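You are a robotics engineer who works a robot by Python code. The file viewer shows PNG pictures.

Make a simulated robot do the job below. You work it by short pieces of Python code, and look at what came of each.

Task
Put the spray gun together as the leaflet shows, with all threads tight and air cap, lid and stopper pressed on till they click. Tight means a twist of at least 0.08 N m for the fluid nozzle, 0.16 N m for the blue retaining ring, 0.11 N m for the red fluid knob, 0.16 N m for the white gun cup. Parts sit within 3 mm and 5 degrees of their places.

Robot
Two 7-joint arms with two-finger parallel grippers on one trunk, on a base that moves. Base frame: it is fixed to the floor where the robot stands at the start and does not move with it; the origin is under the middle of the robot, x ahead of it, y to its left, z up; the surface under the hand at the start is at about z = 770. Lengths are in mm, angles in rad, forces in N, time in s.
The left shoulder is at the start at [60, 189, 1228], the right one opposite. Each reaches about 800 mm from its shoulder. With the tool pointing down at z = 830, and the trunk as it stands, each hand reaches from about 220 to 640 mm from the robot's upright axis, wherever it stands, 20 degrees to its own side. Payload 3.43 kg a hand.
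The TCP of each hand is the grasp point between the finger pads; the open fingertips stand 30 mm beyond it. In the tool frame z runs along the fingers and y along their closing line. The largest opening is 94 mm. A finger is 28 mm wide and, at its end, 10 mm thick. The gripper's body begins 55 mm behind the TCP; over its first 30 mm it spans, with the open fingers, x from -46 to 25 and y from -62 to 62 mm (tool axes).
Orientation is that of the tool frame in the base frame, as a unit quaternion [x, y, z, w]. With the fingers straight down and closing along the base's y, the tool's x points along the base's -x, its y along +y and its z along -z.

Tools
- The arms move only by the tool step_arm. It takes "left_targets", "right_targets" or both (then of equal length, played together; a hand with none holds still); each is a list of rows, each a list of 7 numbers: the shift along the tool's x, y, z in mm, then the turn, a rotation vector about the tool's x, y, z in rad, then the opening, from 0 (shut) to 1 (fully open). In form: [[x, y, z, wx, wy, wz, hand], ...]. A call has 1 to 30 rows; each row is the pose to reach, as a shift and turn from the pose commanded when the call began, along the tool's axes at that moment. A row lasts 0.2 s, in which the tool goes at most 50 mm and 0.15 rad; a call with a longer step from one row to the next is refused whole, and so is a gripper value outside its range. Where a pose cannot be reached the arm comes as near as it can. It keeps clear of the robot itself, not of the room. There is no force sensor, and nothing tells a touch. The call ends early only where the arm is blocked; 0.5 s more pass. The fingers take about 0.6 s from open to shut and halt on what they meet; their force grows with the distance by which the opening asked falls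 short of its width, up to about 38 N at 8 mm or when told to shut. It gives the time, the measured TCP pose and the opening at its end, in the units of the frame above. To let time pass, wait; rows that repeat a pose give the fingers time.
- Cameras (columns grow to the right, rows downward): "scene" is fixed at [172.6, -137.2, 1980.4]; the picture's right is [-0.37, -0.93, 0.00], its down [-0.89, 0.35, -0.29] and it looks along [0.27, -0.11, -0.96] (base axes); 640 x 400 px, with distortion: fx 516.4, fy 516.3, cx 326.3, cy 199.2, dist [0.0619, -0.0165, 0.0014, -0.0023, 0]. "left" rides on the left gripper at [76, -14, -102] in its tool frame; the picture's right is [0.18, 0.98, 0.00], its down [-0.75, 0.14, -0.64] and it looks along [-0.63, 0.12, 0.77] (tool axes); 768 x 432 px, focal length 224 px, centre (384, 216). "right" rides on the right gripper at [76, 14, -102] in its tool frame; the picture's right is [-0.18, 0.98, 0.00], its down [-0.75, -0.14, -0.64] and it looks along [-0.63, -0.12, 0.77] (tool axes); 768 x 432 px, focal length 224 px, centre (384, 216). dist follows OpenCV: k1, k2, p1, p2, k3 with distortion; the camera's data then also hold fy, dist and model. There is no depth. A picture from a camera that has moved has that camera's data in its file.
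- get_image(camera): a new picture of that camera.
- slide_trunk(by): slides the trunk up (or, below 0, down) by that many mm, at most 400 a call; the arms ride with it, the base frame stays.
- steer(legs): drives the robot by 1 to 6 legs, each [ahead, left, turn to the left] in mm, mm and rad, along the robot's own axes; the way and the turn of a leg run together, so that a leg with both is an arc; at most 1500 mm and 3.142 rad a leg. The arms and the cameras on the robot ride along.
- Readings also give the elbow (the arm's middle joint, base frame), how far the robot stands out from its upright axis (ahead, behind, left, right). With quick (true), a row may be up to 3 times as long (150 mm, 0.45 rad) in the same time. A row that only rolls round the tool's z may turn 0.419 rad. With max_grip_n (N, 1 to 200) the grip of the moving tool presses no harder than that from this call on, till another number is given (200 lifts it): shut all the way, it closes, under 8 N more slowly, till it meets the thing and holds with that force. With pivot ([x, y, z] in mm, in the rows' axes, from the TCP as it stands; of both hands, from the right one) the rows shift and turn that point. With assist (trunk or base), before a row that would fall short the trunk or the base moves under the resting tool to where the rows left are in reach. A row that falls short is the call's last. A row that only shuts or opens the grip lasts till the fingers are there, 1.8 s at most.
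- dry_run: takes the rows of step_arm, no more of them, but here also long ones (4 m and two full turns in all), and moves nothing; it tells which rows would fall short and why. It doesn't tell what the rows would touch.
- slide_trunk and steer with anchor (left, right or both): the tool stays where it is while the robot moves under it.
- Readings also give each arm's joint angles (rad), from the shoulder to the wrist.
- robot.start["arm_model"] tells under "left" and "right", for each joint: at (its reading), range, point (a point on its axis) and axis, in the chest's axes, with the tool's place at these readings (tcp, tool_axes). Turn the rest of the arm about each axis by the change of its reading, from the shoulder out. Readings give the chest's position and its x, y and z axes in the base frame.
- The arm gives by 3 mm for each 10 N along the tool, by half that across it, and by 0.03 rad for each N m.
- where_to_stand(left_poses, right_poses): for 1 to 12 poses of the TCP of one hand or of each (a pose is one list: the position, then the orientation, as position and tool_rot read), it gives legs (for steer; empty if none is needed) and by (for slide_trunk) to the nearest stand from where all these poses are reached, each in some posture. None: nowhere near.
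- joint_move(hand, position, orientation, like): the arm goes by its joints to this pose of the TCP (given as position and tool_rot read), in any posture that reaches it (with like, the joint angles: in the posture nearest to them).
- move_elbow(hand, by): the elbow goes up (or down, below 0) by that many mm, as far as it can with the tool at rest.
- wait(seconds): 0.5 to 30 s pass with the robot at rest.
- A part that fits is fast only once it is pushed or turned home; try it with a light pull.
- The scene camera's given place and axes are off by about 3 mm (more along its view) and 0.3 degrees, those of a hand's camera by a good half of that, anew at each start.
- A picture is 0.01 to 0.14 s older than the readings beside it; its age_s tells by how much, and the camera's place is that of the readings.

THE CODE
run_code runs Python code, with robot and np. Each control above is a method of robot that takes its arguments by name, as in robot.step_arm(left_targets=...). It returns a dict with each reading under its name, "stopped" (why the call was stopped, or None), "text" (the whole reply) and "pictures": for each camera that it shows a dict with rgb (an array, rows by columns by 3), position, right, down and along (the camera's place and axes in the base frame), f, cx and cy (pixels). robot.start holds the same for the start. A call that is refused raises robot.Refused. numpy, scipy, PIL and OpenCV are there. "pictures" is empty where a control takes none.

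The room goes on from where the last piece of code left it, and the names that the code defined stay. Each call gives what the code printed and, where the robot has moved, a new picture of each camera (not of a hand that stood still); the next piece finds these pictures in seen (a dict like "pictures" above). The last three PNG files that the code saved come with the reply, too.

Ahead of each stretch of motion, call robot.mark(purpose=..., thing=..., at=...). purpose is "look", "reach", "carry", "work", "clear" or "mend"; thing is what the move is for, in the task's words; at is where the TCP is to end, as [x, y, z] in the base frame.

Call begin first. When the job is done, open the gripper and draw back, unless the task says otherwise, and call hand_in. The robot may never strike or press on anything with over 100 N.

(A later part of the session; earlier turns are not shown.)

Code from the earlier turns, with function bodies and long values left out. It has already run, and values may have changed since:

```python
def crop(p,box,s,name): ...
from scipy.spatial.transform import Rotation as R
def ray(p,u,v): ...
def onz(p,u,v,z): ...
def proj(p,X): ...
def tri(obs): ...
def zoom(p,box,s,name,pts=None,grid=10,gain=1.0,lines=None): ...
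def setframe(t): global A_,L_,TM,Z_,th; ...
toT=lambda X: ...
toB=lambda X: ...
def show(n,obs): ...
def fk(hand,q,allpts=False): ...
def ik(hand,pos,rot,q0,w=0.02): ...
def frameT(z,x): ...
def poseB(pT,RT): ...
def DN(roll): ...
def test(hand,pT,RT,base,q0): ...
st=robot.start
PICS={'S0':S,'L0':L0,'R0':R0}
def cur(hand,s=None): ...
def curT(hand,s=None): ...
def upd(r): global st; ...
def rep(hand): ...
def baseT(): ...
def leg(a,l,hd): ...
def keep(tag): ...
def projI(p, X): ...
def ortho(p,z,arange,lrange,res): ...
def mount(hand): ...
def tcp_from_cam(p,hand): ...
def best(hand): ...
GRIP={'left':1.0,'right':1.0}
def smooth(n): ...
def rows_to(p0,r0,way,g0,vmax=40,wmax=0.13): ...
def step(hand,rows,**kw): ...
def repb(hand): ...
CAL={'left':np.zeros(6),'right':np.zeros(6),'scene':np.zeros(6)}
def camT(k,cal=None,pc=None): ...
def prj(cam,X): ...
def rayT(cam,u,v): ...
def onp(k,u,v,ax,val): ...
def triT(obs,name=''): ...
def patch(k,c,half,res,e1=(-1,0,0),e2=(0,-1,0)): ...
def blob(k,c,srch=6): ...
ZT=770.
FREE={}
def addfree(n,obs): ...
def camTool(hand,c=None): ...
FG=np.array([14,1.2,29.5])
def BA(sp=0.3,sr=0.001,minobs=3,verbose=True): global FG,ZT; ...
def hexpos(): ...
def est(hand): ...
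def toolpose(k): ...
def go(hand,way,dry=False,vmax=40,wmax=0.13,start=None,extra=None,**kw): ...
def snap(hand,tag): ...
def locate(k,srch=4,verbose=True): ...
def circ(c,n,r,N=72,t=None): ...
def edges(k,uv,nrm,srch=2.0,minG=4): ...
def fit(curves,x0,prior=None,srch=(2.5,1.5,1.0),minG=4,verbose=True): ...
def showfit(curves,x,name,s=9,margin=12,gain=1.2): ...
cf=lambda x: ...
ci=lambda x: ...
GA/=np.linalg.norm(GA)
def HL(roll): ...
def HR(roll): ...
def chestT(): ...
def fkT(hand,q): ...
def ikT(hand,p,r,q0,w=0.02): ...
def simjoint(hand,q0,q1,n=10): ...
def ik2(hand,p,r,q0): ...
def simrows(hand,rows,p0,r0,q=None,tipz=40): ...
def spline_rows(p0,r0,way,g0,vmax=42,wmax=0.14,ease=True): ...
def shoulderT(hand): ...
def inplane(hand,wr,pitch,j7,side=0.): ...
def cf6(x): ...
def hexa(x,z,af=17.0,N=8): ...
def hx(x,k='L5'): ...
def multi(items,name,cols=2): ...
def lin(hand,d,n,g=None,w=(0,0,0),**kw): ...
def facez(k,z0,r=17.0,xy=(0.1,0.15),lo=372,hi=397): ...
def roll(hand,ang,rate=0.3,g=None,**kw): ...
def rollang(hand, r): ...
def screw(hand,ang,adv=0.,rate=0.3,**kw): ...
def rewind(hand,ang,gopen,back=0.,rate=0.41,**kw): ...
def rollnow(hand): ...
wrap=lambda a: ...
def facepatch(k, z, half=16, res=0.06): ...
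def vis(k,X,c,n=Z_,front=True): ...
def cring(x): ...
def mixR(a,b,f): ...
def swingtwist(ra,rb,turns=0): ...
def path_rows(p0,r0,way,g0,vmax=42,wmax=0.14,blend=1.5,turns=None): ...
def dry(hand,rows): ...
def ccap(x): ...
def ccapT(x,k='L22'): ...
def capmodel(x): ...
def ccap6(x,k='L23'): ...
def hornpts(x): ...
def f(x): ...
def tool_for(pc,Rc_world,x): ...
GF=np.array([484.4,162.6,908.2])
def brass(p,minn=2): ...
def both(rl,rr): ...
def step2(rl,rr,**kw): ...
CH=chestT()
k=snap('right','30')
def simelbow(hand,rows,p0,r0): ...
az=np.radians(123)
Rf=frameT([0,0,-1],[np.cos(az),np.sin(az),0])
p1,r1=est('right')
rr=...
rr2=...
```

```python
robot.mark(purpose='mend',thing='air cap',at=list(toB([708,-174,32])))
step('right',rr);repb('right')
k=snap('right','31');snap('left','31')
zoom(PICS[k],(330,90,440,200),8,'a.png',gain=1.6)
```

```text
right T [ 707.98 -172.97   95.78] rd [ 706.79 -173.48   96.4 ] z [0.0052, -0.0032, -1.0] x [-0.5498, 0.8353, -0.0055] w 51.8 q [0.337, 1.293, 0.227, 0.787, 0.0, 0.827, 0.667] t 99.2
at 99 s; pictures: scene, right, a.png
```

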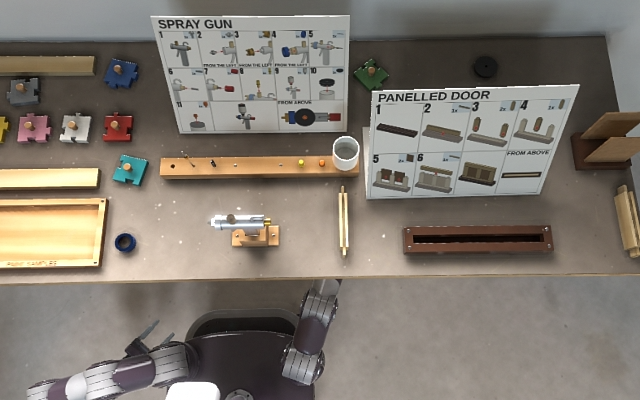

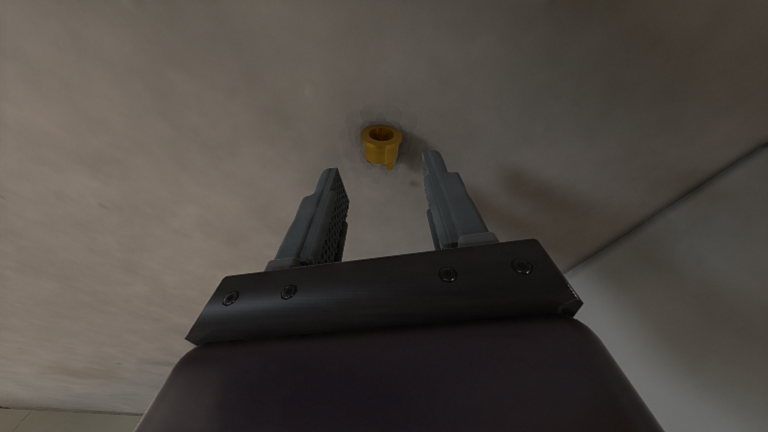

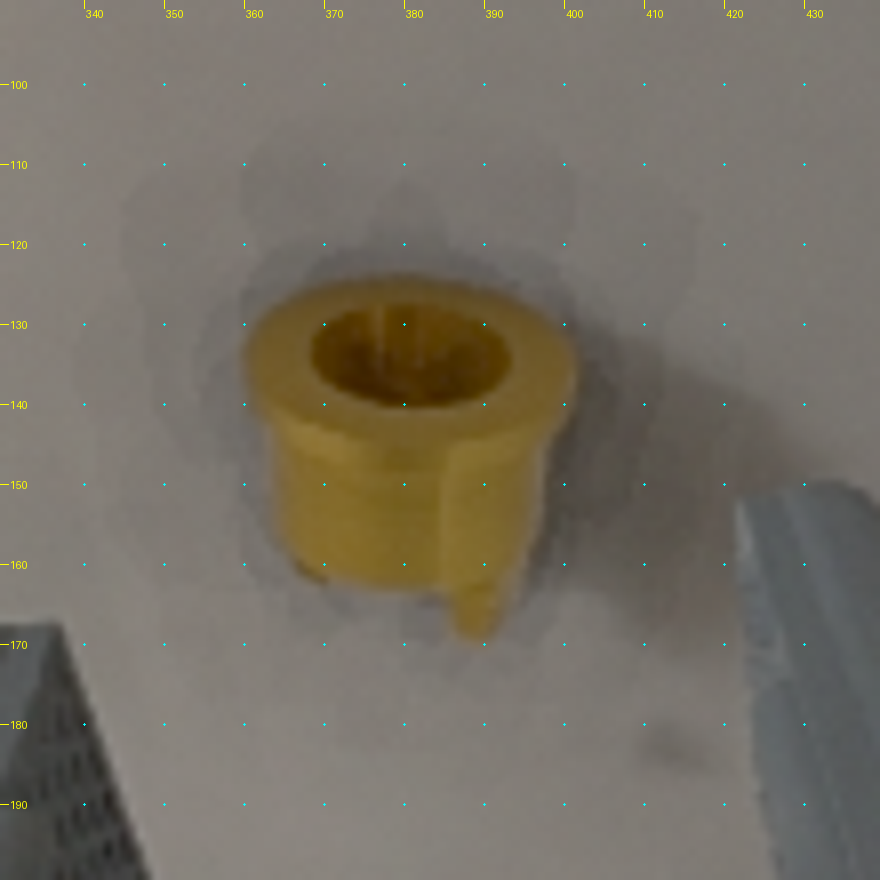

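```python
def capframe(x):  # rim centre, azimuth and elevation of the opening's direction, horn angle from upright
    d=np.array([np.cos(x[3])*np.cos(x[4]),np.sin(x[3])*np.cos(x[4]),np.sin(x[4])])
    return np.array(x[:3]),frameT(d,[0,0,1])@R.from_rotvec([0,0,x[5]]).as_matrix()
def cfl(x):
    o,Rm=capframe(x);T=lambda X:np.array(X)@Rm.T+o;out=[]
    out.append(('R31',None,T(circ([0,0,0],[0,0,1],16.2))));out.append(('R31',None,T(circ([0,0,0],[0,0,1],x[6]))))
    X=T(circ([0,0,-18.1],[0,0,1],14.2));uv=prj('R31',X);out.append(('R31',None,X,(uv[:,1]>156)&(uv[:,0]>370)&(uv[:,0]<385)))
    return out
xfl=fit(cfl,[703,-166,16,az,0.13,0,9.9],prior=[5,5,0.5,0.3,0.1,0.01,1],srch=(4,2.5,1.5,1),minG=2)
o,Rm=capframe(xfl);print(np.degrees(xfl[3:5]))
def hp(ph):
    o,Rm=capframe([*xfl[:5],ph]);return o+np.array([[9.85,0,-28.7],[-9.85,0,-28.7]])@Rm.T
for ph in np.radians([-70,-60,-50,-40,-30,30,40,50,60,70]): print(np.degrees(ph),prj('R31',hp(ph)).ravel(),prj('R30',hp(ph)).ravel())
showfit(cfl,xfl,'a.png',s=14,gain=1.6)
```

```text
fit [ 702.29 -162.29   19.06    1.92    0.15    0.      9.85] n [69, 72, 10] rms px 0.26 sd [0.08 0.19 0.54 0.   0.   0.01 0.05]
[110.05   8.77]
-70.0 [369.02 165.92 390.04 162.13] [664.81 194.66 669.62 194.45]
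-59.99999999999999 [369.78 167.05 389.21 161.06] [665.86 195.39 668.59 193.74]
-50.0 [370.85 168.09 388.1  160.08] [666.95 196.1  667.52 193.05]
-40.0 [372.2  169.02 386.75 159.24] [668.06 196.76 666.45 192.42]
-29.999999999999996 [373.8  169.79 385.2  158.54] [669.14 197.36 665.4  191.85]
29.999999999999996 [385.25 170.23 374.37 158.1 ] [673.42 198.69 661.21 190.53]
40.0 [386.88 169.58 372.79 158.68] [673.55 198.47 661.05 190.72]
50.0 [388.27 168.76 371.4  159.42] [673.49 198.13 661.08 191.03]
59.99999999999999 [389.37 167.8  370.24 160.31] [673.24 197.69 661.3  191.45]
70.0 [390.17 166.74 369.35 161.31] [672.8  197.15 661.69 191.97]
at 99 s; pictures: a.png
```

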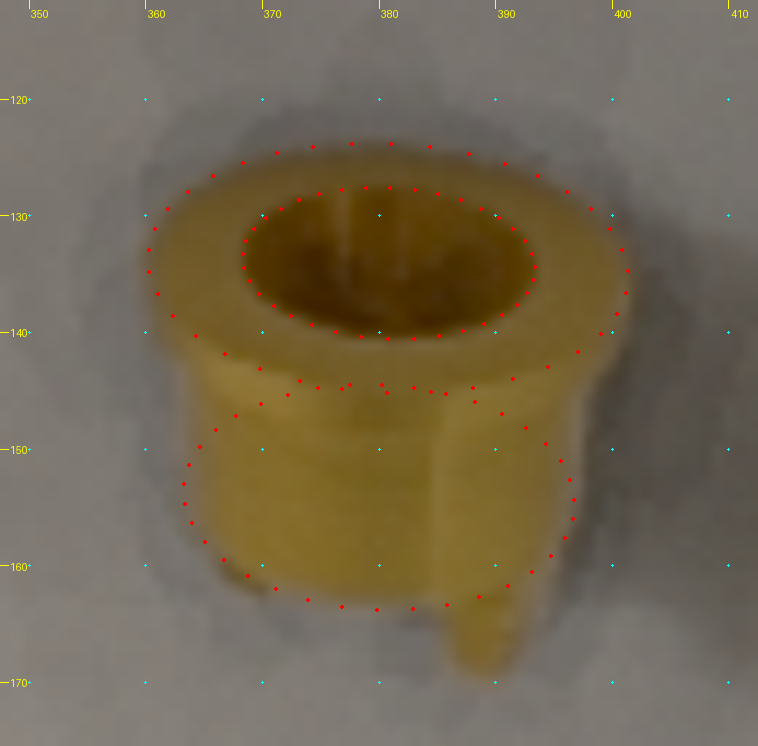

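```python
def cfl2(x): return cfl([x[0],x[1],17.3,x[2],x[3],0,x[4]])
o,Rm=capframe(xfl)
cam=camT('R31')[0];o=cam+(o-cam)*(cam[2]-17.5)/(cam[2]-o[2]);print(o)
d=Rm[:,2].copy();dh=d*[1,1,0];dh/=np.linalg.norm(dh)
pg=o-19*dh;pg[2]=33.5;Rg=frameT([0,0,-1],dh)
p1,r1=best('right');p1=(p1+np.array([708,-174,95.]))/2+[0,0.5,0.4]
p1,r1=best('right')
rr=path_rows(p1,r1,[(pg+[0,0,28],Rg,0.5,25),(pg,Rg,0.46,15)],GRIP['right'],blend=1.0)
if dry('right',rr):
    step('right',rr);repb('right')
    k=snap('right','32');snap('left','32')
    multi([(k,(330,115,440,225),7,dict(gain=1.7)),('L32',(425,35,495,105),11,dict(gain=1.9))],'a.png')
```

```text
[ 702.51 -162.82   17.5 ]
5 rows: every row is in reach
right T [ 710.2  -181.26   33.69] rd [ 709.63 -180.63   32.5 ] z [-0.0011, 0.0039, -1.0] x [-0.338, 0.9412, 0.004] w 42.9 q [0.347, 1.583, 0.115, 0.564, 0.005, 0.881, 0.888] t 100.9
at 101 s; pictures: scene, right, a.png
```

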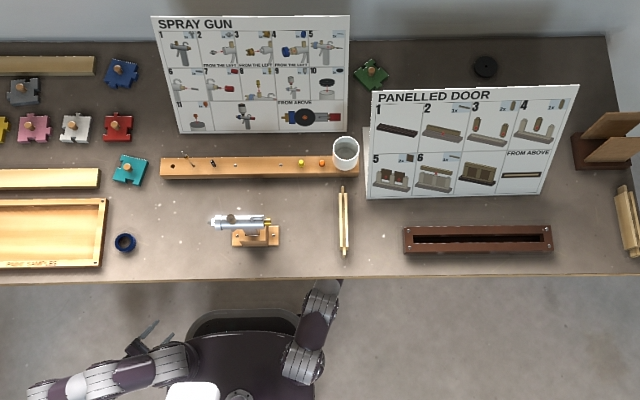

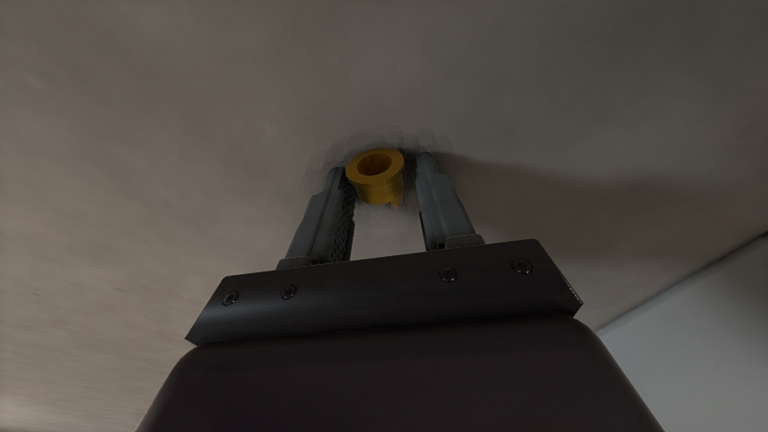

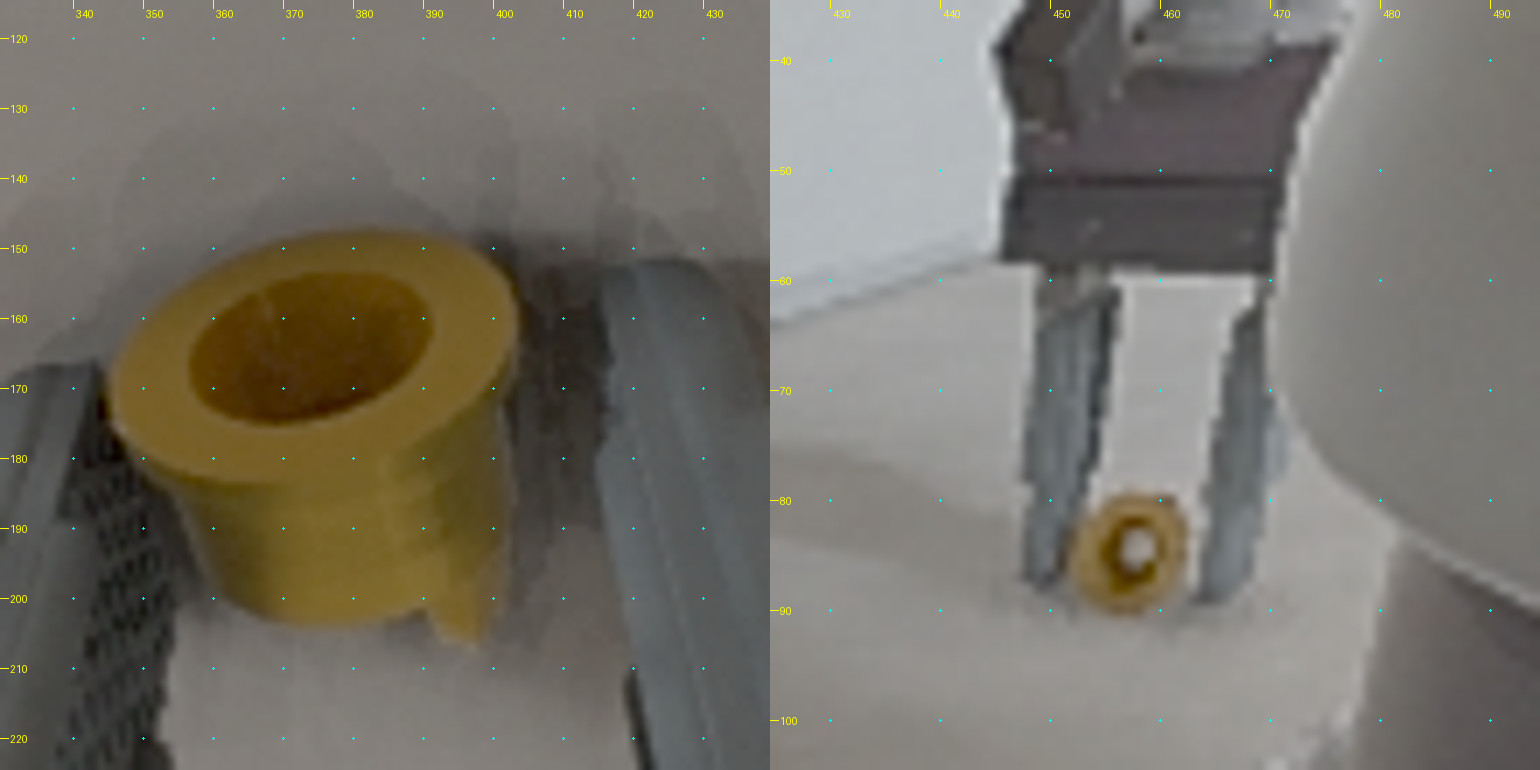

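```python
ctr=camTool('right')
def sideframe(x):  # rim centre in tool axes; yaw and elevation of the opening direction
    d=np.array([np.cos(x[3])*np.cos(x[4]),np.sin(x[3])*np.cos(x[4]),-np.sin(x[4])])
    return np.array(x[:3]),frameT(d,[0,0,-1])
def cside(k):
    def c(x):
        o,Rm=sideframe(x);T=lambda X:np.array(X)@Rm.T+o
        out=[(k,ctr,T(circ([0,0,0],[0,0,1],16.2))),(k,ctr,T(circ([0,0,0],[0,0,1],9.85)))]
        t=np.linspace(-0.9,0.35,20);out.append((k,ctr,T(np.c_[14.2*np.cos(t),14.2*np.sin(t),np.full(20,-18.1)])))
        return out
    return c
xs32=fit(cside('R32'),[19,-1,15,0,0.15],srch=(4,2.5,1.5,1),minG=2);print(np.degrees(xs32[3:]))
showfit(cside('R32'),xs32,'a.png',s=11,gain=1.6)
```

```text
fit [19.33 -1.26 13.87 -0.01  0.15] n [68, 72, 20] rms px 0.24 sd [0.11 0.04 0.21 0.   0.  ]
[-0.44  8.57]
at 101 s; pictures: a.png
```

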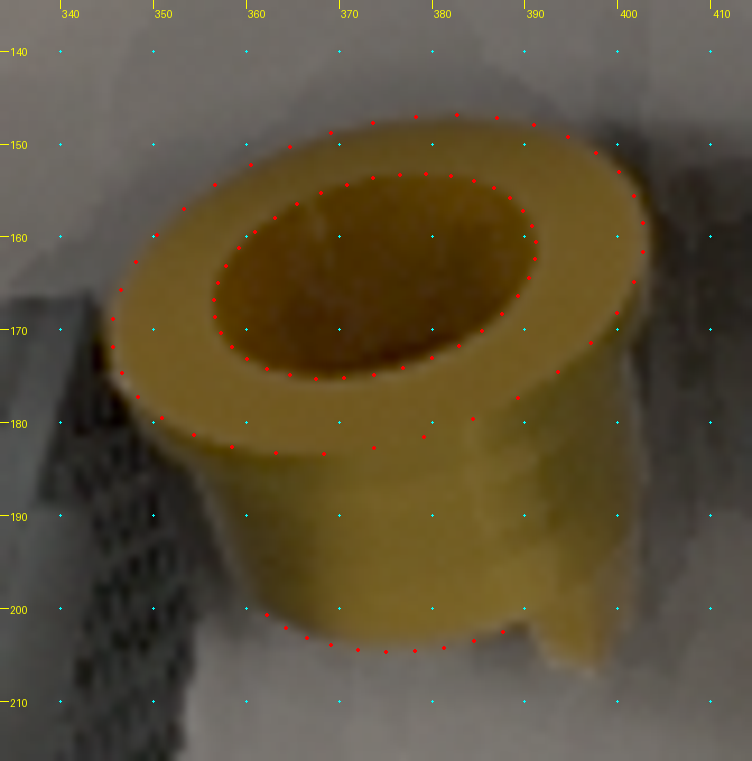

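```python
step('right',[[-0.7,-1.2,0,0,0,0,0.46],[-0.7,-1.2,0,0,0,0,0.0]],max_grip_n=20);repb('right')
snap('right','33');xs33=fit(cside('R33'),xs32+[0.7,1.2,0,0,0],srch=(2.5,1.5,1),minG=2)
lin('right',[0,0,-35],4);repb('right')
snap('right','34');xs34=fit(cside('R34'),xs33,srch=(2.5,1.5,1),minG=2)
upd(robot.wait(seconds=1.5));print(st['right_grip_width'])
snap('right','35');xs35=fit(cside('R35'),xs34,srch=(2.5,1.5,1),minG=2)
multi([(k,(335,135,425,220),6,dict(gain=1.7)) for k in ('R33','R34','R35')],'a.png',3)
```

```text
right T [ 708.95 -183.21   34.79] rd [ 708.65 -182.83   32.7 ] z [-0.0038, 0.0022, -1.0] x [-0.3387, 0.9409, 0.0033] w 28.2 q [0.349, 1.578, 0.119, 0.571, 0.002, 0.878, 0.887] t 102.0
fit [19.98  0.32 12.99  0.    0.15] n [71, 72, 20] rms px 0.23 sd [0.12 0.04 0.22 0.   0.  ]
right T [ 709.17 -182.     68.04] rd [ 708.79 -180.95   67.9 ] z [-0.0043, 0.0027, -1.0] x [-0.3396, 0.9406, 0.004] w 28.1 q [0.349, 1.421, 0.18, 0.686, 0.002, 0.859, 0.888] t 103.2
fit [19.77  0.28 13.39  0.    0.15] n [70, 72, 20] rms px 0.23 sd [0.11 0.04 0.21 0.   0.  ]
28.1
fit [19.76  0.27 13.42  0.    0.15] n [70, 72, 20] rms px 0.24 sd [0.11 0.04 0.21 0.   0.  ]
at 105 s; pictures: scene, right, a.png
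```

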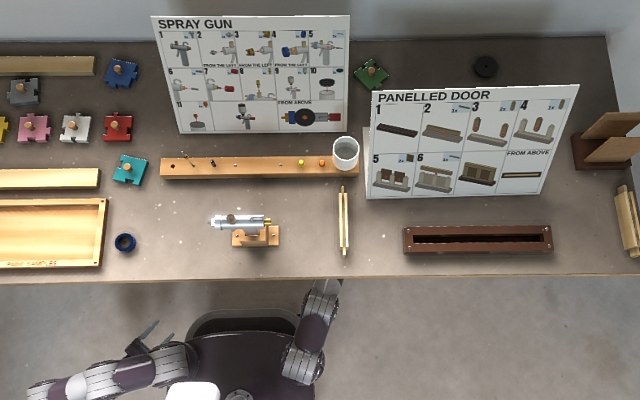

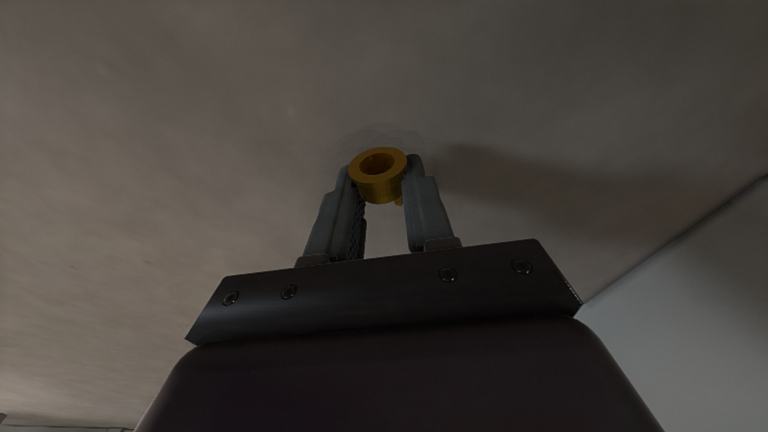

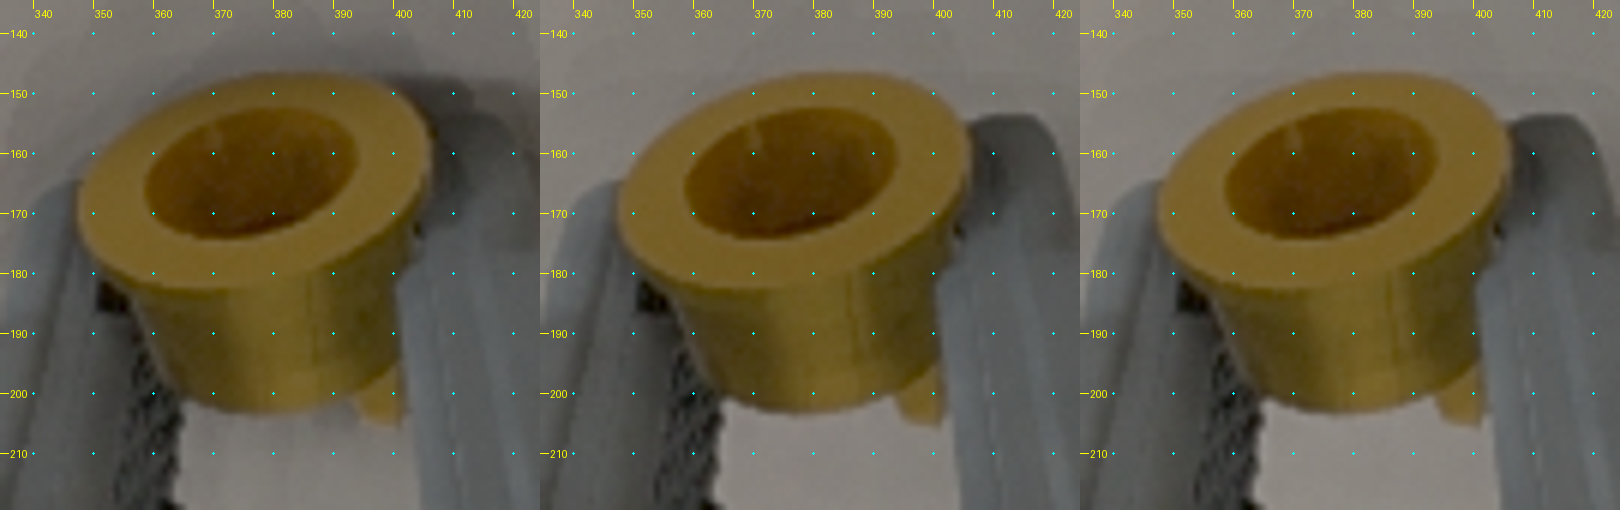

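```python
p1,r1=est('right')
rr=path_rows(p1,r1,[(np.array([480,-370,160.]),DN(0.95),0.0),(np.array([240,-360,230.]),DN(0.75),0.0)],0.0,blend=2.5,vmax=38);simelbow('right',rr[1::3]+rr[-1:],p1,r1)
if dry('right',rr):
    robot.mark(purpose='mend',thing='air cap',at=list(toB([240,-360,230])))
    step('right',rr);repb('right');print(toT(st['right_elbow']),st['stands out'])
    snap('right','36');xs36=fit(cside('R36'),xs35,srch=(2.5,1.5,1),minG=2)
```

```text
0 tcp [ 689. -199.   76.] j3 [340. -59. 476.] elbow [ 488. -118.  446.] wr [ 690. -199.  281.] [ 0.39  1.35  0.19  0.81 -0.    0.8   0.82] 0.0
1 tcp [ 610. -263.  108.] j3 [317. -78. 509.] elbow [ 455. -165.  514.] wr [ 611. -264.  313.] [ 0.58  1.13  0.2   1.2  -0.    0.62  0.54] 0.0
2 tcp [ 529. -330.  140.] j3 [291. -95. 528.] elbow [ 405. -207.  555.] wr [ 530. -330.  345.] [ 0.79  0.99  0.2   1.38 -0.    0.57  0.23] 0.0
3 tcp [ 439. -368.  172.] j3 [ 262. -101.  546.] elbow [ 348. -231.  594.] wr [ 439. -368.  377.] [ 1.    0.85  0.2   1.56 -0.    0.52 -0.07] 0.0
4 tcp [ 334. -364.  203.] j3 [231. -94. 565.] elbow [ 283. -230.  639.] wr [ 334. -364.  408.] [ 1.22  0.68  0.21  1.83 -0.    0.43 -0.37] 0.0
5 tcp [ 247. -360.  228.] j3 [207. -85. 576.] elbow [ 226. -219.  666.] wr [ 247. -360.  433.] [ 1.44  0.56  0.21  1.95 -0.01  0.42 -0.67] 0.0
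6 tcp [ 240. -360.  230.] j3 [206. -84. 576.] elbow [ 222. -218.  667.] wr [ 240. -360.  435.] [ 1.46  0.55  0.21  1.95 -0.    0.42 -0.69] 0.0
18 rows: every row is in reach
right T [ 237.28 -360.25  228.56] rd [ 235.71 -360.21  229.  ] z [-0.0012, -0.0018, -1.0] x [-0.7311, 0.6822, -0.0004] w 28.1 q [1.473, 0.34, 0.599, 1.716, -0.003, 0.485, -0.705] t 108.6
[ 221.98 -204.57  655.7 ] [261.0, 264.0, 557.0, 598.0]
fit [19.63  0.25 13.6   0.    0.15] n [72, 72, 20] rms px 0.21 sd [0.11 0.04 0.21 0.   0.  ]
at 109 s; pictures: scene, right
```

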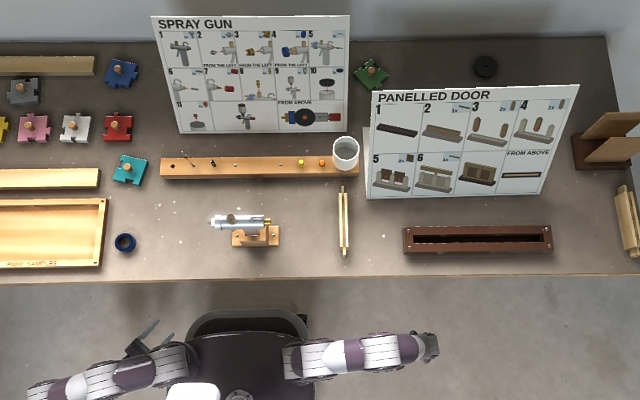

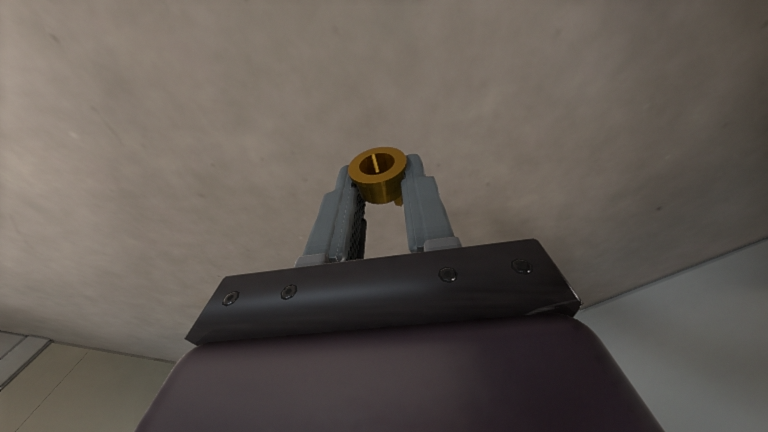

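```python
robot.mark(purpose='mend',thing='air cap',at=list(toB([240,-360,1025])))
upd(robot.slide_trunk(by=400));print(st['right_grip_width'])
upd(robot.slide_trunk(by=392));repb('right');repb('left');CH=chestT();print(CH[0])
snap('right','37');xs37=fit(cside('R37'),xs36,srch=(2.5,1.5,1),minG=2)
```

```text
28.1
right T [ 236.18 -360.59 1019.38] rd [ 235.77 -360.08 1019.7 ] z [-0.0004, -0.0016, -1.0] x [-0.7308, 0.6826, -0.0008] w 28.1 q [1.471, 0.365, 0.525, 1.765, -0.003, 0.485, -0.703] t 120.0
left T [290.91 483.9  973.92] rd [291.08 484.31 971.3 ] z [0.7691, -0.6303, -0.1054] x [-0.08, -0.2586, 0.9627] w 56.0 q [1.81, 1.21, 0.291, 2.004, -2.45, -1.176, 2.662] t 120.0
[ 135.74  184.99 1226.5 ]
fit [19.74  0.26 13.42  0.    0.15] n [72, 72, 20] rms px 0.24 sd [0.11 0.04 0.21 0.   0.  ]
at 120 s; pictures: scene, right, left
```

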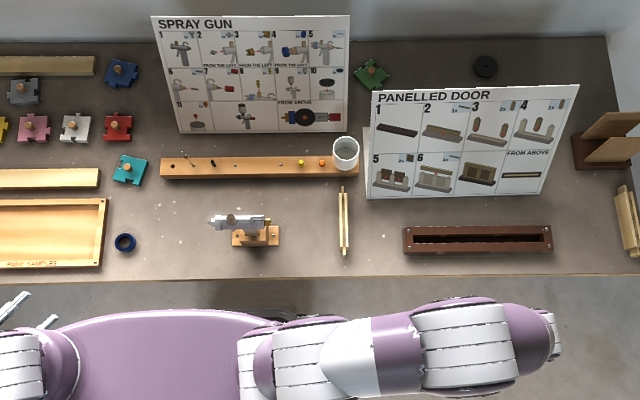

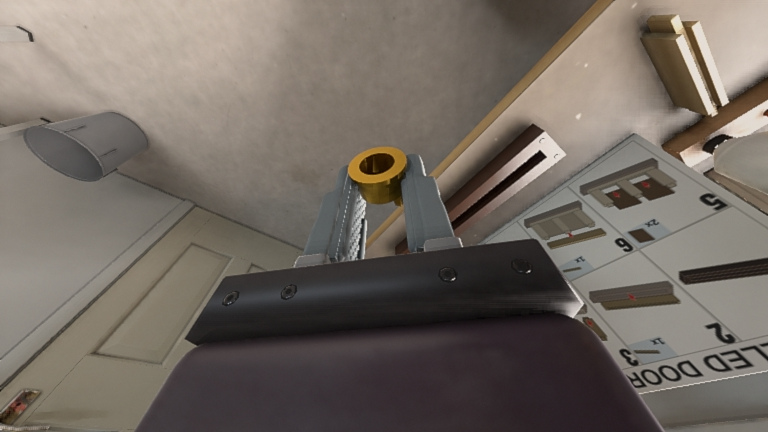

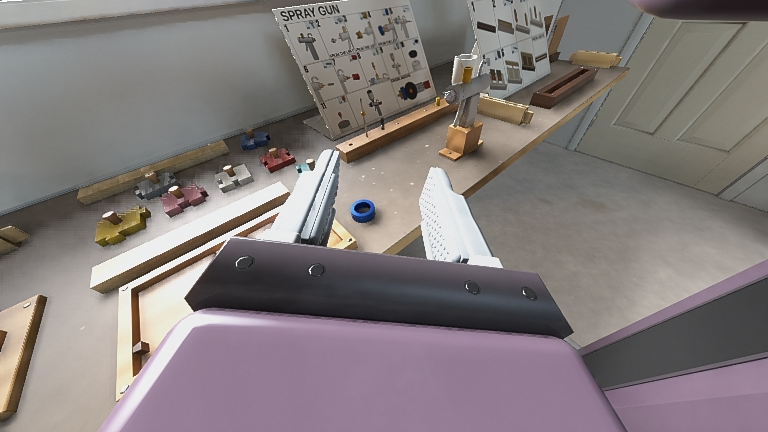

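```python
CAPIN=np.array([19.2,0.25,14.3,0.0,0.15])
def side_tool(l_rim,tilt=0.,x=None,off=(0,0)):
    """right tool pose that puts the cap's rim l_rim in front of the gun's face, wrist tilted away from the robot by tilt"""
    o,Rm=sideframe(CAPIN if x is None else x)
    Rw=R.from_rotvec(GA*tilt).as_matrix()@frameT(-GA,[0,0,1]);Rt=Rw@Rm.T
    return GF+GA*l_rim+[off[0],0,off[1]]-Rt@o,Rt
pt,rt=side_tool(27)
p1,r1=est('right')
rr=path_rows(p1,r1,[(np.array([440,-200,1020.]),DN(0.1),0.),(np.array([495,90,1020.]),DN(-1.0),0.),(pt+[0,28,85],rt,0.),(pt+[0,12,8],rt,0.,30),(pt,rt,0.,20)],0.0,blend=2,vmax=42);simrows('right',rr[1::2]+rr[-1:],p1,r1,tipz=30)
p0,r0=est('left')
Rl=frameT([0.5,-0.866,-0.05],[0,0,1])@R.from_rotvec([0,0,0.25]).as_matrix()
rl=path_rows(p0,r0,[(np.array([405,335,900.]),Rl,0.65)],GRIP['left'],vmax=20);simrows('left',rl[1::3]+rl[-1:],p0,r0,tipz=30)
rl,rr=both(rl,rr);d=robot.dry_run(left_targets=rl,right_targets=rr)['text'];print(len(rr),d)
```

```text
0 tip [ 268. -335.  990.] cam [ 196. -281. 1125.] wr [ 268. -335. 1225.] [ 1.37  0.33  0.53  1.85 -0.01  0.44 -0.7 ] 0.0 0.0
1 tip [ 333. -284.  990.] cam [ 252. -245. 1125.] wr [ 333. -284. 1225.] [ 1.13  0.28  0.53  1.96 -0.01  0.37 -0.67] 0.0 0.0
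2 tip [ 398. -233.  990.] cam [ 311. -212. 1125.] wr [ 398. -233. 1225.] [ 0.86  0.27  0.53  1.99 -0.    0.36 -0.61] 0.0 0.0
3 tip [ 444. -174.  990.] cam [ 354. -174. 1125.] wr [ 444. -174. 1225.] [ 0.62  0.26  0.53  2.01 -0.    0.35 -0.6 ] 0.0 0.0
4 tip [ 459. -101.  990.] cam [ 372. -126. 1125.] wr [ 459. -101. 1225.] [ 0.37  0.22  0.54  2.09 -0.    0.29 -0.63] 0.0 0.0
5 tip [473. -28. 990.] cam [ 396.  -76. 1125.] wr [ 473.  -28. 1225.] [ 0.11  0.22  0.54  2.1   0.    0.29 -0.65] 0.0 0.0
6 tip [486.  44. 990.] cam [ 425.  -22. 1125.] wr [ 486.   44. 1225.] [-0.15  0.25  0.53  2.04  0.    0.33 -0.67] 0.0 0.0
7 tip [493. 116. 988.] cam [ 452.   32. 1121.] wr [ 493.  109. 1223.] [-0.35  0.29  0.53  1.94  0.07  0.37 -0.81] 0.0 0.0
8 tip [488. 184. 984.] cam [ 470.   83. 1110.] wr [ 488.  162. 1218.] [-0.5   0.34  0.53  1.86  0.24  0.37 -1.08] 0.0 0.0
9 tip [484. 233. 966.] cam [ 484.  124. 1086.] wr [ 485.  198. 1199.] [-0.59  0.42  0.54  1.78  0.39  0.34 -1.32] 0.0 0.0
10 tip [484. 223. 914.] cam [ 485.  113. 1033.] wr [ 485.  187. 1146.] [-0.57  0.56  0.57  1.76  0.64  0.22 -1.62] 0.0 0.0
11 tip [484. 211. 896.] cam [ 485.  101. 1015.] wr [ 485.  175. 1128.] [-0.54  0.6   0.59  1.75  0.81  0.18 -1.82] 0.0 0.0
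12 tip [484. 211. 896.] cam [ 485.  101. 1015.] wr [ 485.  175. 1128.] [-0.54  0.6   0.59  1.75  0.81  0.18 -1.83] 0.0 0.0
0 tip [327. 447. 961.] cam [ 218.  514. 1061.] wr [152. 602. 985.] [ 1.73  1.25  0.29  2.02 -2.4  -1.14  2.61] 0.0 0.0
1 tip [357. 402. 941.] cam [ 255.  481. 1039.] wr [200. 575. 961.] [ 1.52  1.36  0.3   2.02 -2.25 -1.11  2.48] 0.0 0.0
2 tip [388. 357. 920.] cam [ 293.  447. 1017.] wr [249. 546. 936.] [ 1.24  1.47  0.3   1.98 -2.06 -1.17  2.36] 0.0 0.0
3 tip [417. 314. 901.] cam [331. 415. 995.] wr [297. 516. 913.] [ 0.92  1.54  0.3   1.9  -1.87 -1.3   2.31] 0.0 0.0
4 tip [420. 309. 899.] cam [335. 411. 992.] wr [303. 512. 910.] [ 0.88  1.55  0.3   1.89 -1.85 -1.32  2.31] 0.0 0.0
24 every row is in reach
at 120 s; pictures: scene
```

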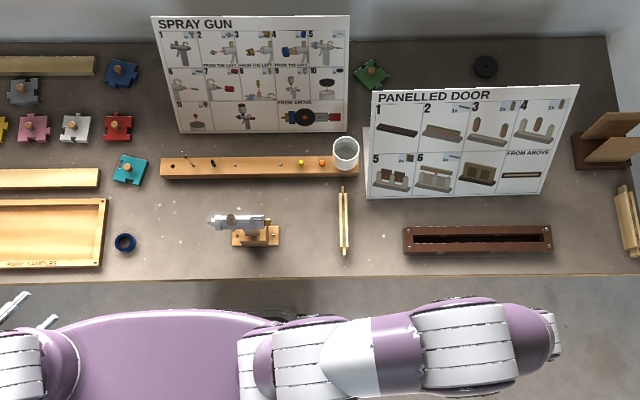

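```python
pt,rt=side_tool(29)
rr=path_rows(p1,r1,[(np.array([440,-200,1020.]),DN(0.1),0.),(np.array([495,90,1020.]),DN(-1.0),0.),(pt+[0,28,85],rt,0.),(pt+[0,12,8],rt,0.,25),(pt,rt,0.,15)],0.0,blend=2,vmax=40)
rl=path_rows(p0,r0,[(np.array([405,335,900.]),Rl,0.65)],GRIP['left'],vmax=14)
robot.mark(purpose='carry',thing='air cap',at=list(toB(side_tool(2)[0])))
step2(rl,rr);repb('right');repb('left')
kr=snap('right','38');kl=snap('left','38');locate(kr,5);locate(kl,5)
xs38=fit(cside(kr),xs37,srch=(2.5,1.5,1),minG=2)
u,v=prj(kl,GF+GA*15)[0]
multi([(kr,(325,85,445,215),6.5),(kl,(u-50,v-45,u+50,v+45),8)],'a.png')
```

```text
right T [485.16 208.16 926.59] rd [483.94 207.71 927.7 ] z [0.0017, 0.1557, -0.9878] x [0.0081, -0.9878, -0.1557] w 28.1 q [-0.545, 0.433, 0.869, 1.562, 0.611, 0.234, -1.614] t 126.2
left T [405.   333.41 901.23] rd [404.24 334.3  899.4 ] z [0.4998, -0.8647, -0.0502] x [-0.1912, -0.1666, 0.9673] w 61.2 q [0.892, 1.492, 0.426, 1.819, -1.862, -1.318, 2.323] t 126.2
R38 n 8 ok 7 med 0.21 cor [-0.07  0.39  0.83] [ 2.14 -0.7   0.53] tool [485.1  208.75 927.62] [0.0023, 0.1578, -0.9875]
L38 n 11 ok 10 med 0.13 cor [-0.42  0.62 -0.74] [-0.85  0.01 -0.07] tool [404.58 333.96 900.56] [0.4997, -0.8648, -0.0494]
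fit [19.63  0.27 13.62  0.    0.15] n [71, 71, 20] rms px 0.26 sd [0.11 0.04 0.21 0.   0.  ]
at 126 s; pictures: scene, right, left, a.png
```

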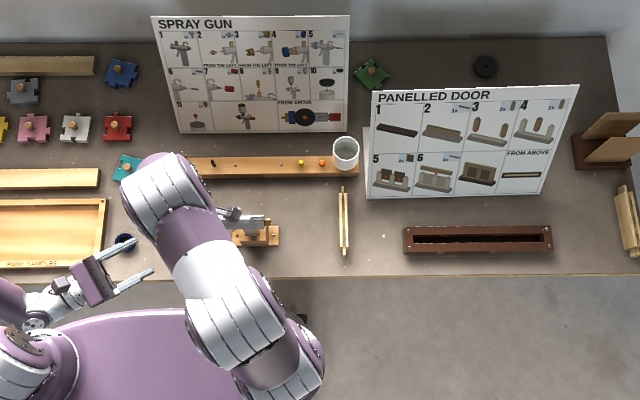

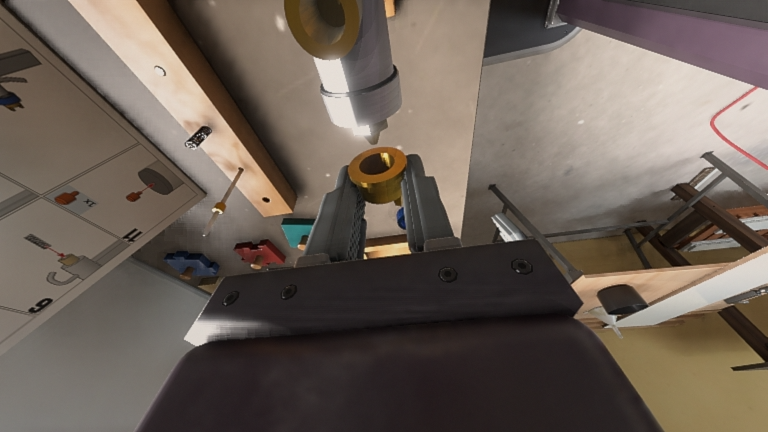

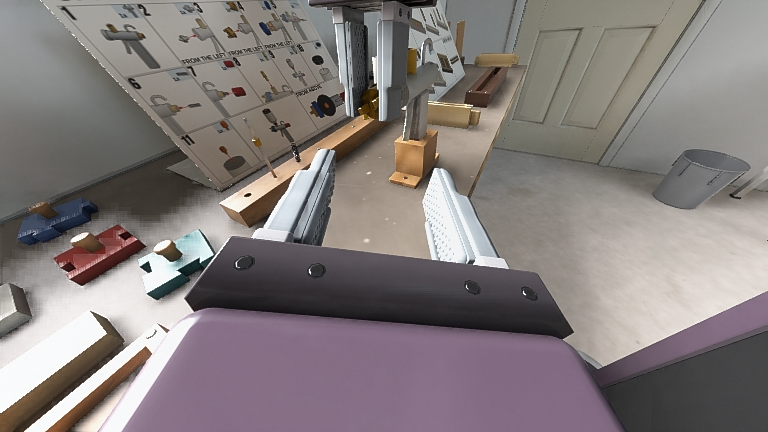

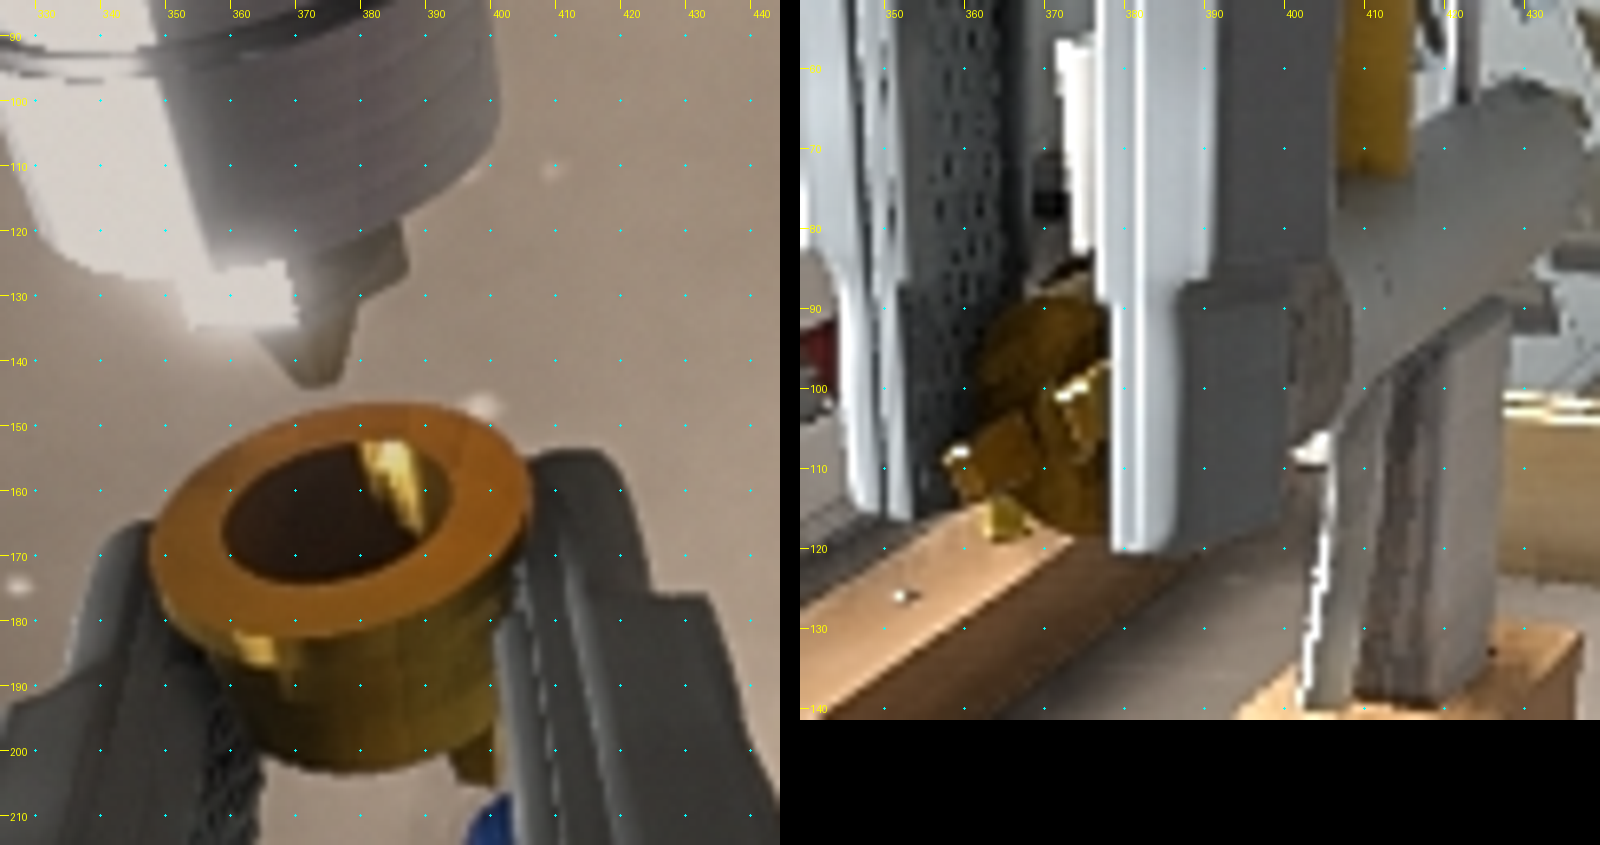

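```python
for k in ('R28','R37','L28','L37'): locate(k,5)
E=BA(sp=0.7,sr=0.0013,verbose=False);print(CAL['left'][:3],CAL['left'][3:]*1000,CAL['right'][:3],CAL['right'][3:]*1000,ZT,FG,{k:FREE[k] for k in ('front','rear','inlet','nhole')})
ct=camTool('left');ctr=camTool('right')
def silh(k,c0,c1,r,N=12):
    o=camT(k)[0] if not isinstance(k,tuple) else k[0]
    c0=np.array(c0,float);c1=np.array(c1,float);n=(c1-c0)/np.linalg.norm(c1-c0);w=o-c0;w-=n*(w@n);D=np.linalg.norm(w);w/=D;s=np.cross(n,w)
    return [c0+np.linspace(0,1,N)[:,None]*(c1-c0)+r*(w*r/D+sg*s*np.sqrt(1-(r/D)**2)) for sg in (1,-1)]
def ccap2(x):
    o=np.array(x[:3]);Rm=frameT([x[3],-1,x[4]],[0,0,1]);T=lambda X:np.array(X)@Rm.T+o;s=x[5]
    out=[('R38',None,T(circ([0,0,0],[0,0,1],16.2*s))),('R38',None,T(circ([0,0,0],[0,0,1],9.85*s)))]
    X=T(circ([0,0,-18.1],[0,0,1],14.2*s));uv=prj('R38',X);out.append(('R38',None,X,(uv[:,1]>196)&(uv[:,0]>364)&(uv[:,0]<391)))
    uv=prj('L38',X);out.append(('L38',None,X,(uv[:,0]<377)&((uv[:,1]<100)|(uv[:,0]>369))))
    return out
tp,tr=toolpose('R38');o=tp+tr@xs38[:3];print(o)
xc2=fit(ccap2,[*o,0,0,1],srch=(2.5,1.5,1),minG=2);print('in tool',tr.T@(xc2[:3]-tp))
showfit(ccap2,xc2,'a.png',s=11,gain=1.5)
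def cgun(x):
    o=np.array(x[:3]);out=[]
    X=circ(o,GA,17.0);uv=prj('R38',X);out.append(('R38',None,X,vis('R38',X,o,GA)&((uv[:,0]<350)|(uv[:,0]>388))))
    X=circ(o-GA*x[3],GA,17.0);out.append(('R38',None,X,vis('R38',X,o-GA*x[3],GA)))
    uv=prj('L38',X);out.append(('L38',None,X,vis('L38',X,o-GA*x[3],GA)&(uv[:,0]>403)))
    for X in silh('R38',o-GA*2,o-GA*12,17.0): out.append(('R38',None,X))
    for X in silh('L38',o-GA*20,o-GA*50,x[4]): out.append(('L38',None,X,prj('L38',X)[:,0]>409))
    for X in silh('R38',o-GA*20,o-GA*30,x[4]): out.append(('R38',None,X))
    return out
xg2=fit(cgun,[*GF,15,15],prior=[2,0.7,2,2,2],srch=(2.5,1.5,1),minG=2)
showfit(cgun,xg2,'b.png',s=9,gain=1.2)
```

```text
R28 n 4 ok 4 med 0.11 cor [ 0.44  0.83 -0.15] [-0.25 -0.28 -1.01] tool [ 236.53 -360.21 1024.38] [-0.0025, 0.0009, -1.0]
R37 n 4 ok 4 med 0.14 cor [0.15 0.21 0.25] [ 0.63 -1.35 -0.9 ] tool [ 236.41 -360.35 1019.66] [0.001, -0.001, -1.0]
L28 n 21 ok 20 med 0.18 cor [-0.95  0.03 -1.16] [-1.62  0.13  0.57] tool [290.76 484.27 977.  ] [0.7688, -0.631, -0.1039]
Traceback (most recent call last):
  File "code13", line 52, in blob
    im,X,ok=patch(k,c,srch+8,0.5)
            ~~~~~^^^^^^^^^^^^^^^^
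  File "code13", line 46, in patch
    uv=prj(k,X.reshape(-1,3)).reshape(*I.shape,2).astype(np.float32)
       ~~~^^^^^^^^^^^^^^^^^^^
  File "code13", line 18, in prj
    o,C,p=cam if isinstance(cam,tuple) else camT(cam)
                                            ~~~~^^^^^
  File "code13", line 7, in camT
    p=PICS[k] if isinstance(k,str) else k
      ~~~~^^^
KeyError: 'L37'
at 126 s; pictures: none, as the robot has not moved
```

```python
E=BA(sp=0.7,sr=0.0013,verbose=False);print(CAL['left'][:3],CAL['left'][3:]*1000,CAL['right'][:3],CAL['right'][3:]*1000,ZT,FG,{k:FREE[k] for k in ('front','rear','inlet','nhole')})
ct=camTool('left');ctr=camTool('right')
def silh(k,c0,c1,r,N=12):
    o=camT(k)[0] if not isinstance(k,tuple) else k[0]
    c0=np.array(c0,float);c1=np.array(c1,float);n=(c1-c0)/np.linalg.norm(c1-c0);w=o-c0;w-=n*(w@n);D=np.linalg.norm(w);w/=D;s=np.cross(n,w)
    return [c0+np.linspace(0,1,N)[:,None]*(c1-c0)+r*(w*r/D+sg*s*np.sqrt(1-(r/D)**2)) for sg in (1,-1)]
def ccap2(x):
    o=np.array(x[:3]);Rm=frameT([x[3],-1,x[4]],[0,0,1]);T=lambda X:np.array(X)@Rm.T+o;s=x[5]
    out=[('R38',None,T(circ([0,0,0],[0,0,1],16.2*s))),('R38',None,T(circ([0,0,0],[0,0,1],9.85*s)))]
    X=T(circ([0,0,-18.1],[0,0,1],14.2*s));uv=prj('R38',X);out.append(('R38',None,X,(uv[:,1]>196)&(uv[:,0]>364)&(uv[:,0]<391)))
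    uv=prj('L38',X);out.append(('L38',None,X,(uv[:,0]<377)&((uv[:,1]<100)|(uv[:,0]>369))))
    return out
tp,tr=toolpose('R38');o=tp+tr@xs38[:3];print(o)
xc2=fit(ccap2,[*o,0,0,1],srch=(2.5,1.5,1),minG=2);print('in tool',tr.T@(xc2[:3]-tp))
showfit(ccap2,xc2,'a.png',s=11,gain=1.5)
def cgun(x):
    o=np.array(x[:3]);out=[]
    X=circ(o,GA,17.0);uv=prj('R38',X);out.append(('R38',None,X,vis('R38',X,o,GA)&((uv[:,0]<350)|(uv[:,0]>388))))
    X=circ(o-GA*x[3],GA,17.0);out.append(('R38',None,X,vis('R38',X,o-GA*x[3],GA)))
    uv=prj('L38',X);out.append(('L38',None,X,vis('L38',X,o-GA*x[3],GA)&(uv[:,0]>403)))
    for X in silh('R38',o-GA*2,o-GA*12,17.0): out.append(('R38',None,X))
    for X in silh('L38',o-GA*20,o-GA*50,x[4]): out.append(('L38',None,X,prj('L38',X)[:,0]>409))
    for X in silh('R38',o-GA*20,o-GA*30,x[4]): out.append(('R38',None,X))
    return out
xg2=fit(cgun,[*GF,15,15],prior=[2,0.7,2,2,2],srch=(2.5,1.5,1),minG=2)
showfit(cgun,xg2,'b.png',s=9,gain=1.2)
```

```text
[ 0.82 -0.08  2.2 ] [ 0.53 -0.38  2.44] [ 0.71 -0.65  2.38] [-1.1   1.1   0.85] 771.6848083048898 [14.23  0.94 28.04] {'front': array([483.96, 162.5 , 908.27]), 'rear': array([485.69,  48.73, 907.47]), 'inlet': array([484.76, 125.22, 945.43]), 'nhole': array([654.25, 247.19, 802.16])}
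[485.19 191.68 910.74]
fit [485.26 192.11 910.61   0.01  -0.02   1.02] n [70, 72, 14, 28] rms px 0.25 sd [0.03 0.06 0.08 0.   0.   0.  ]
in tool [19.23  0.2  13.81]
fit [484.52 162.71 908.25  14.58  15.02] n [20, 13, 14, 12, 12, 12, 1, 12, 6] rms px 0.39 sd [0.02 0.09 0.12 0.1  0.03]
at 126 s; pictures: a.png, b.png
```

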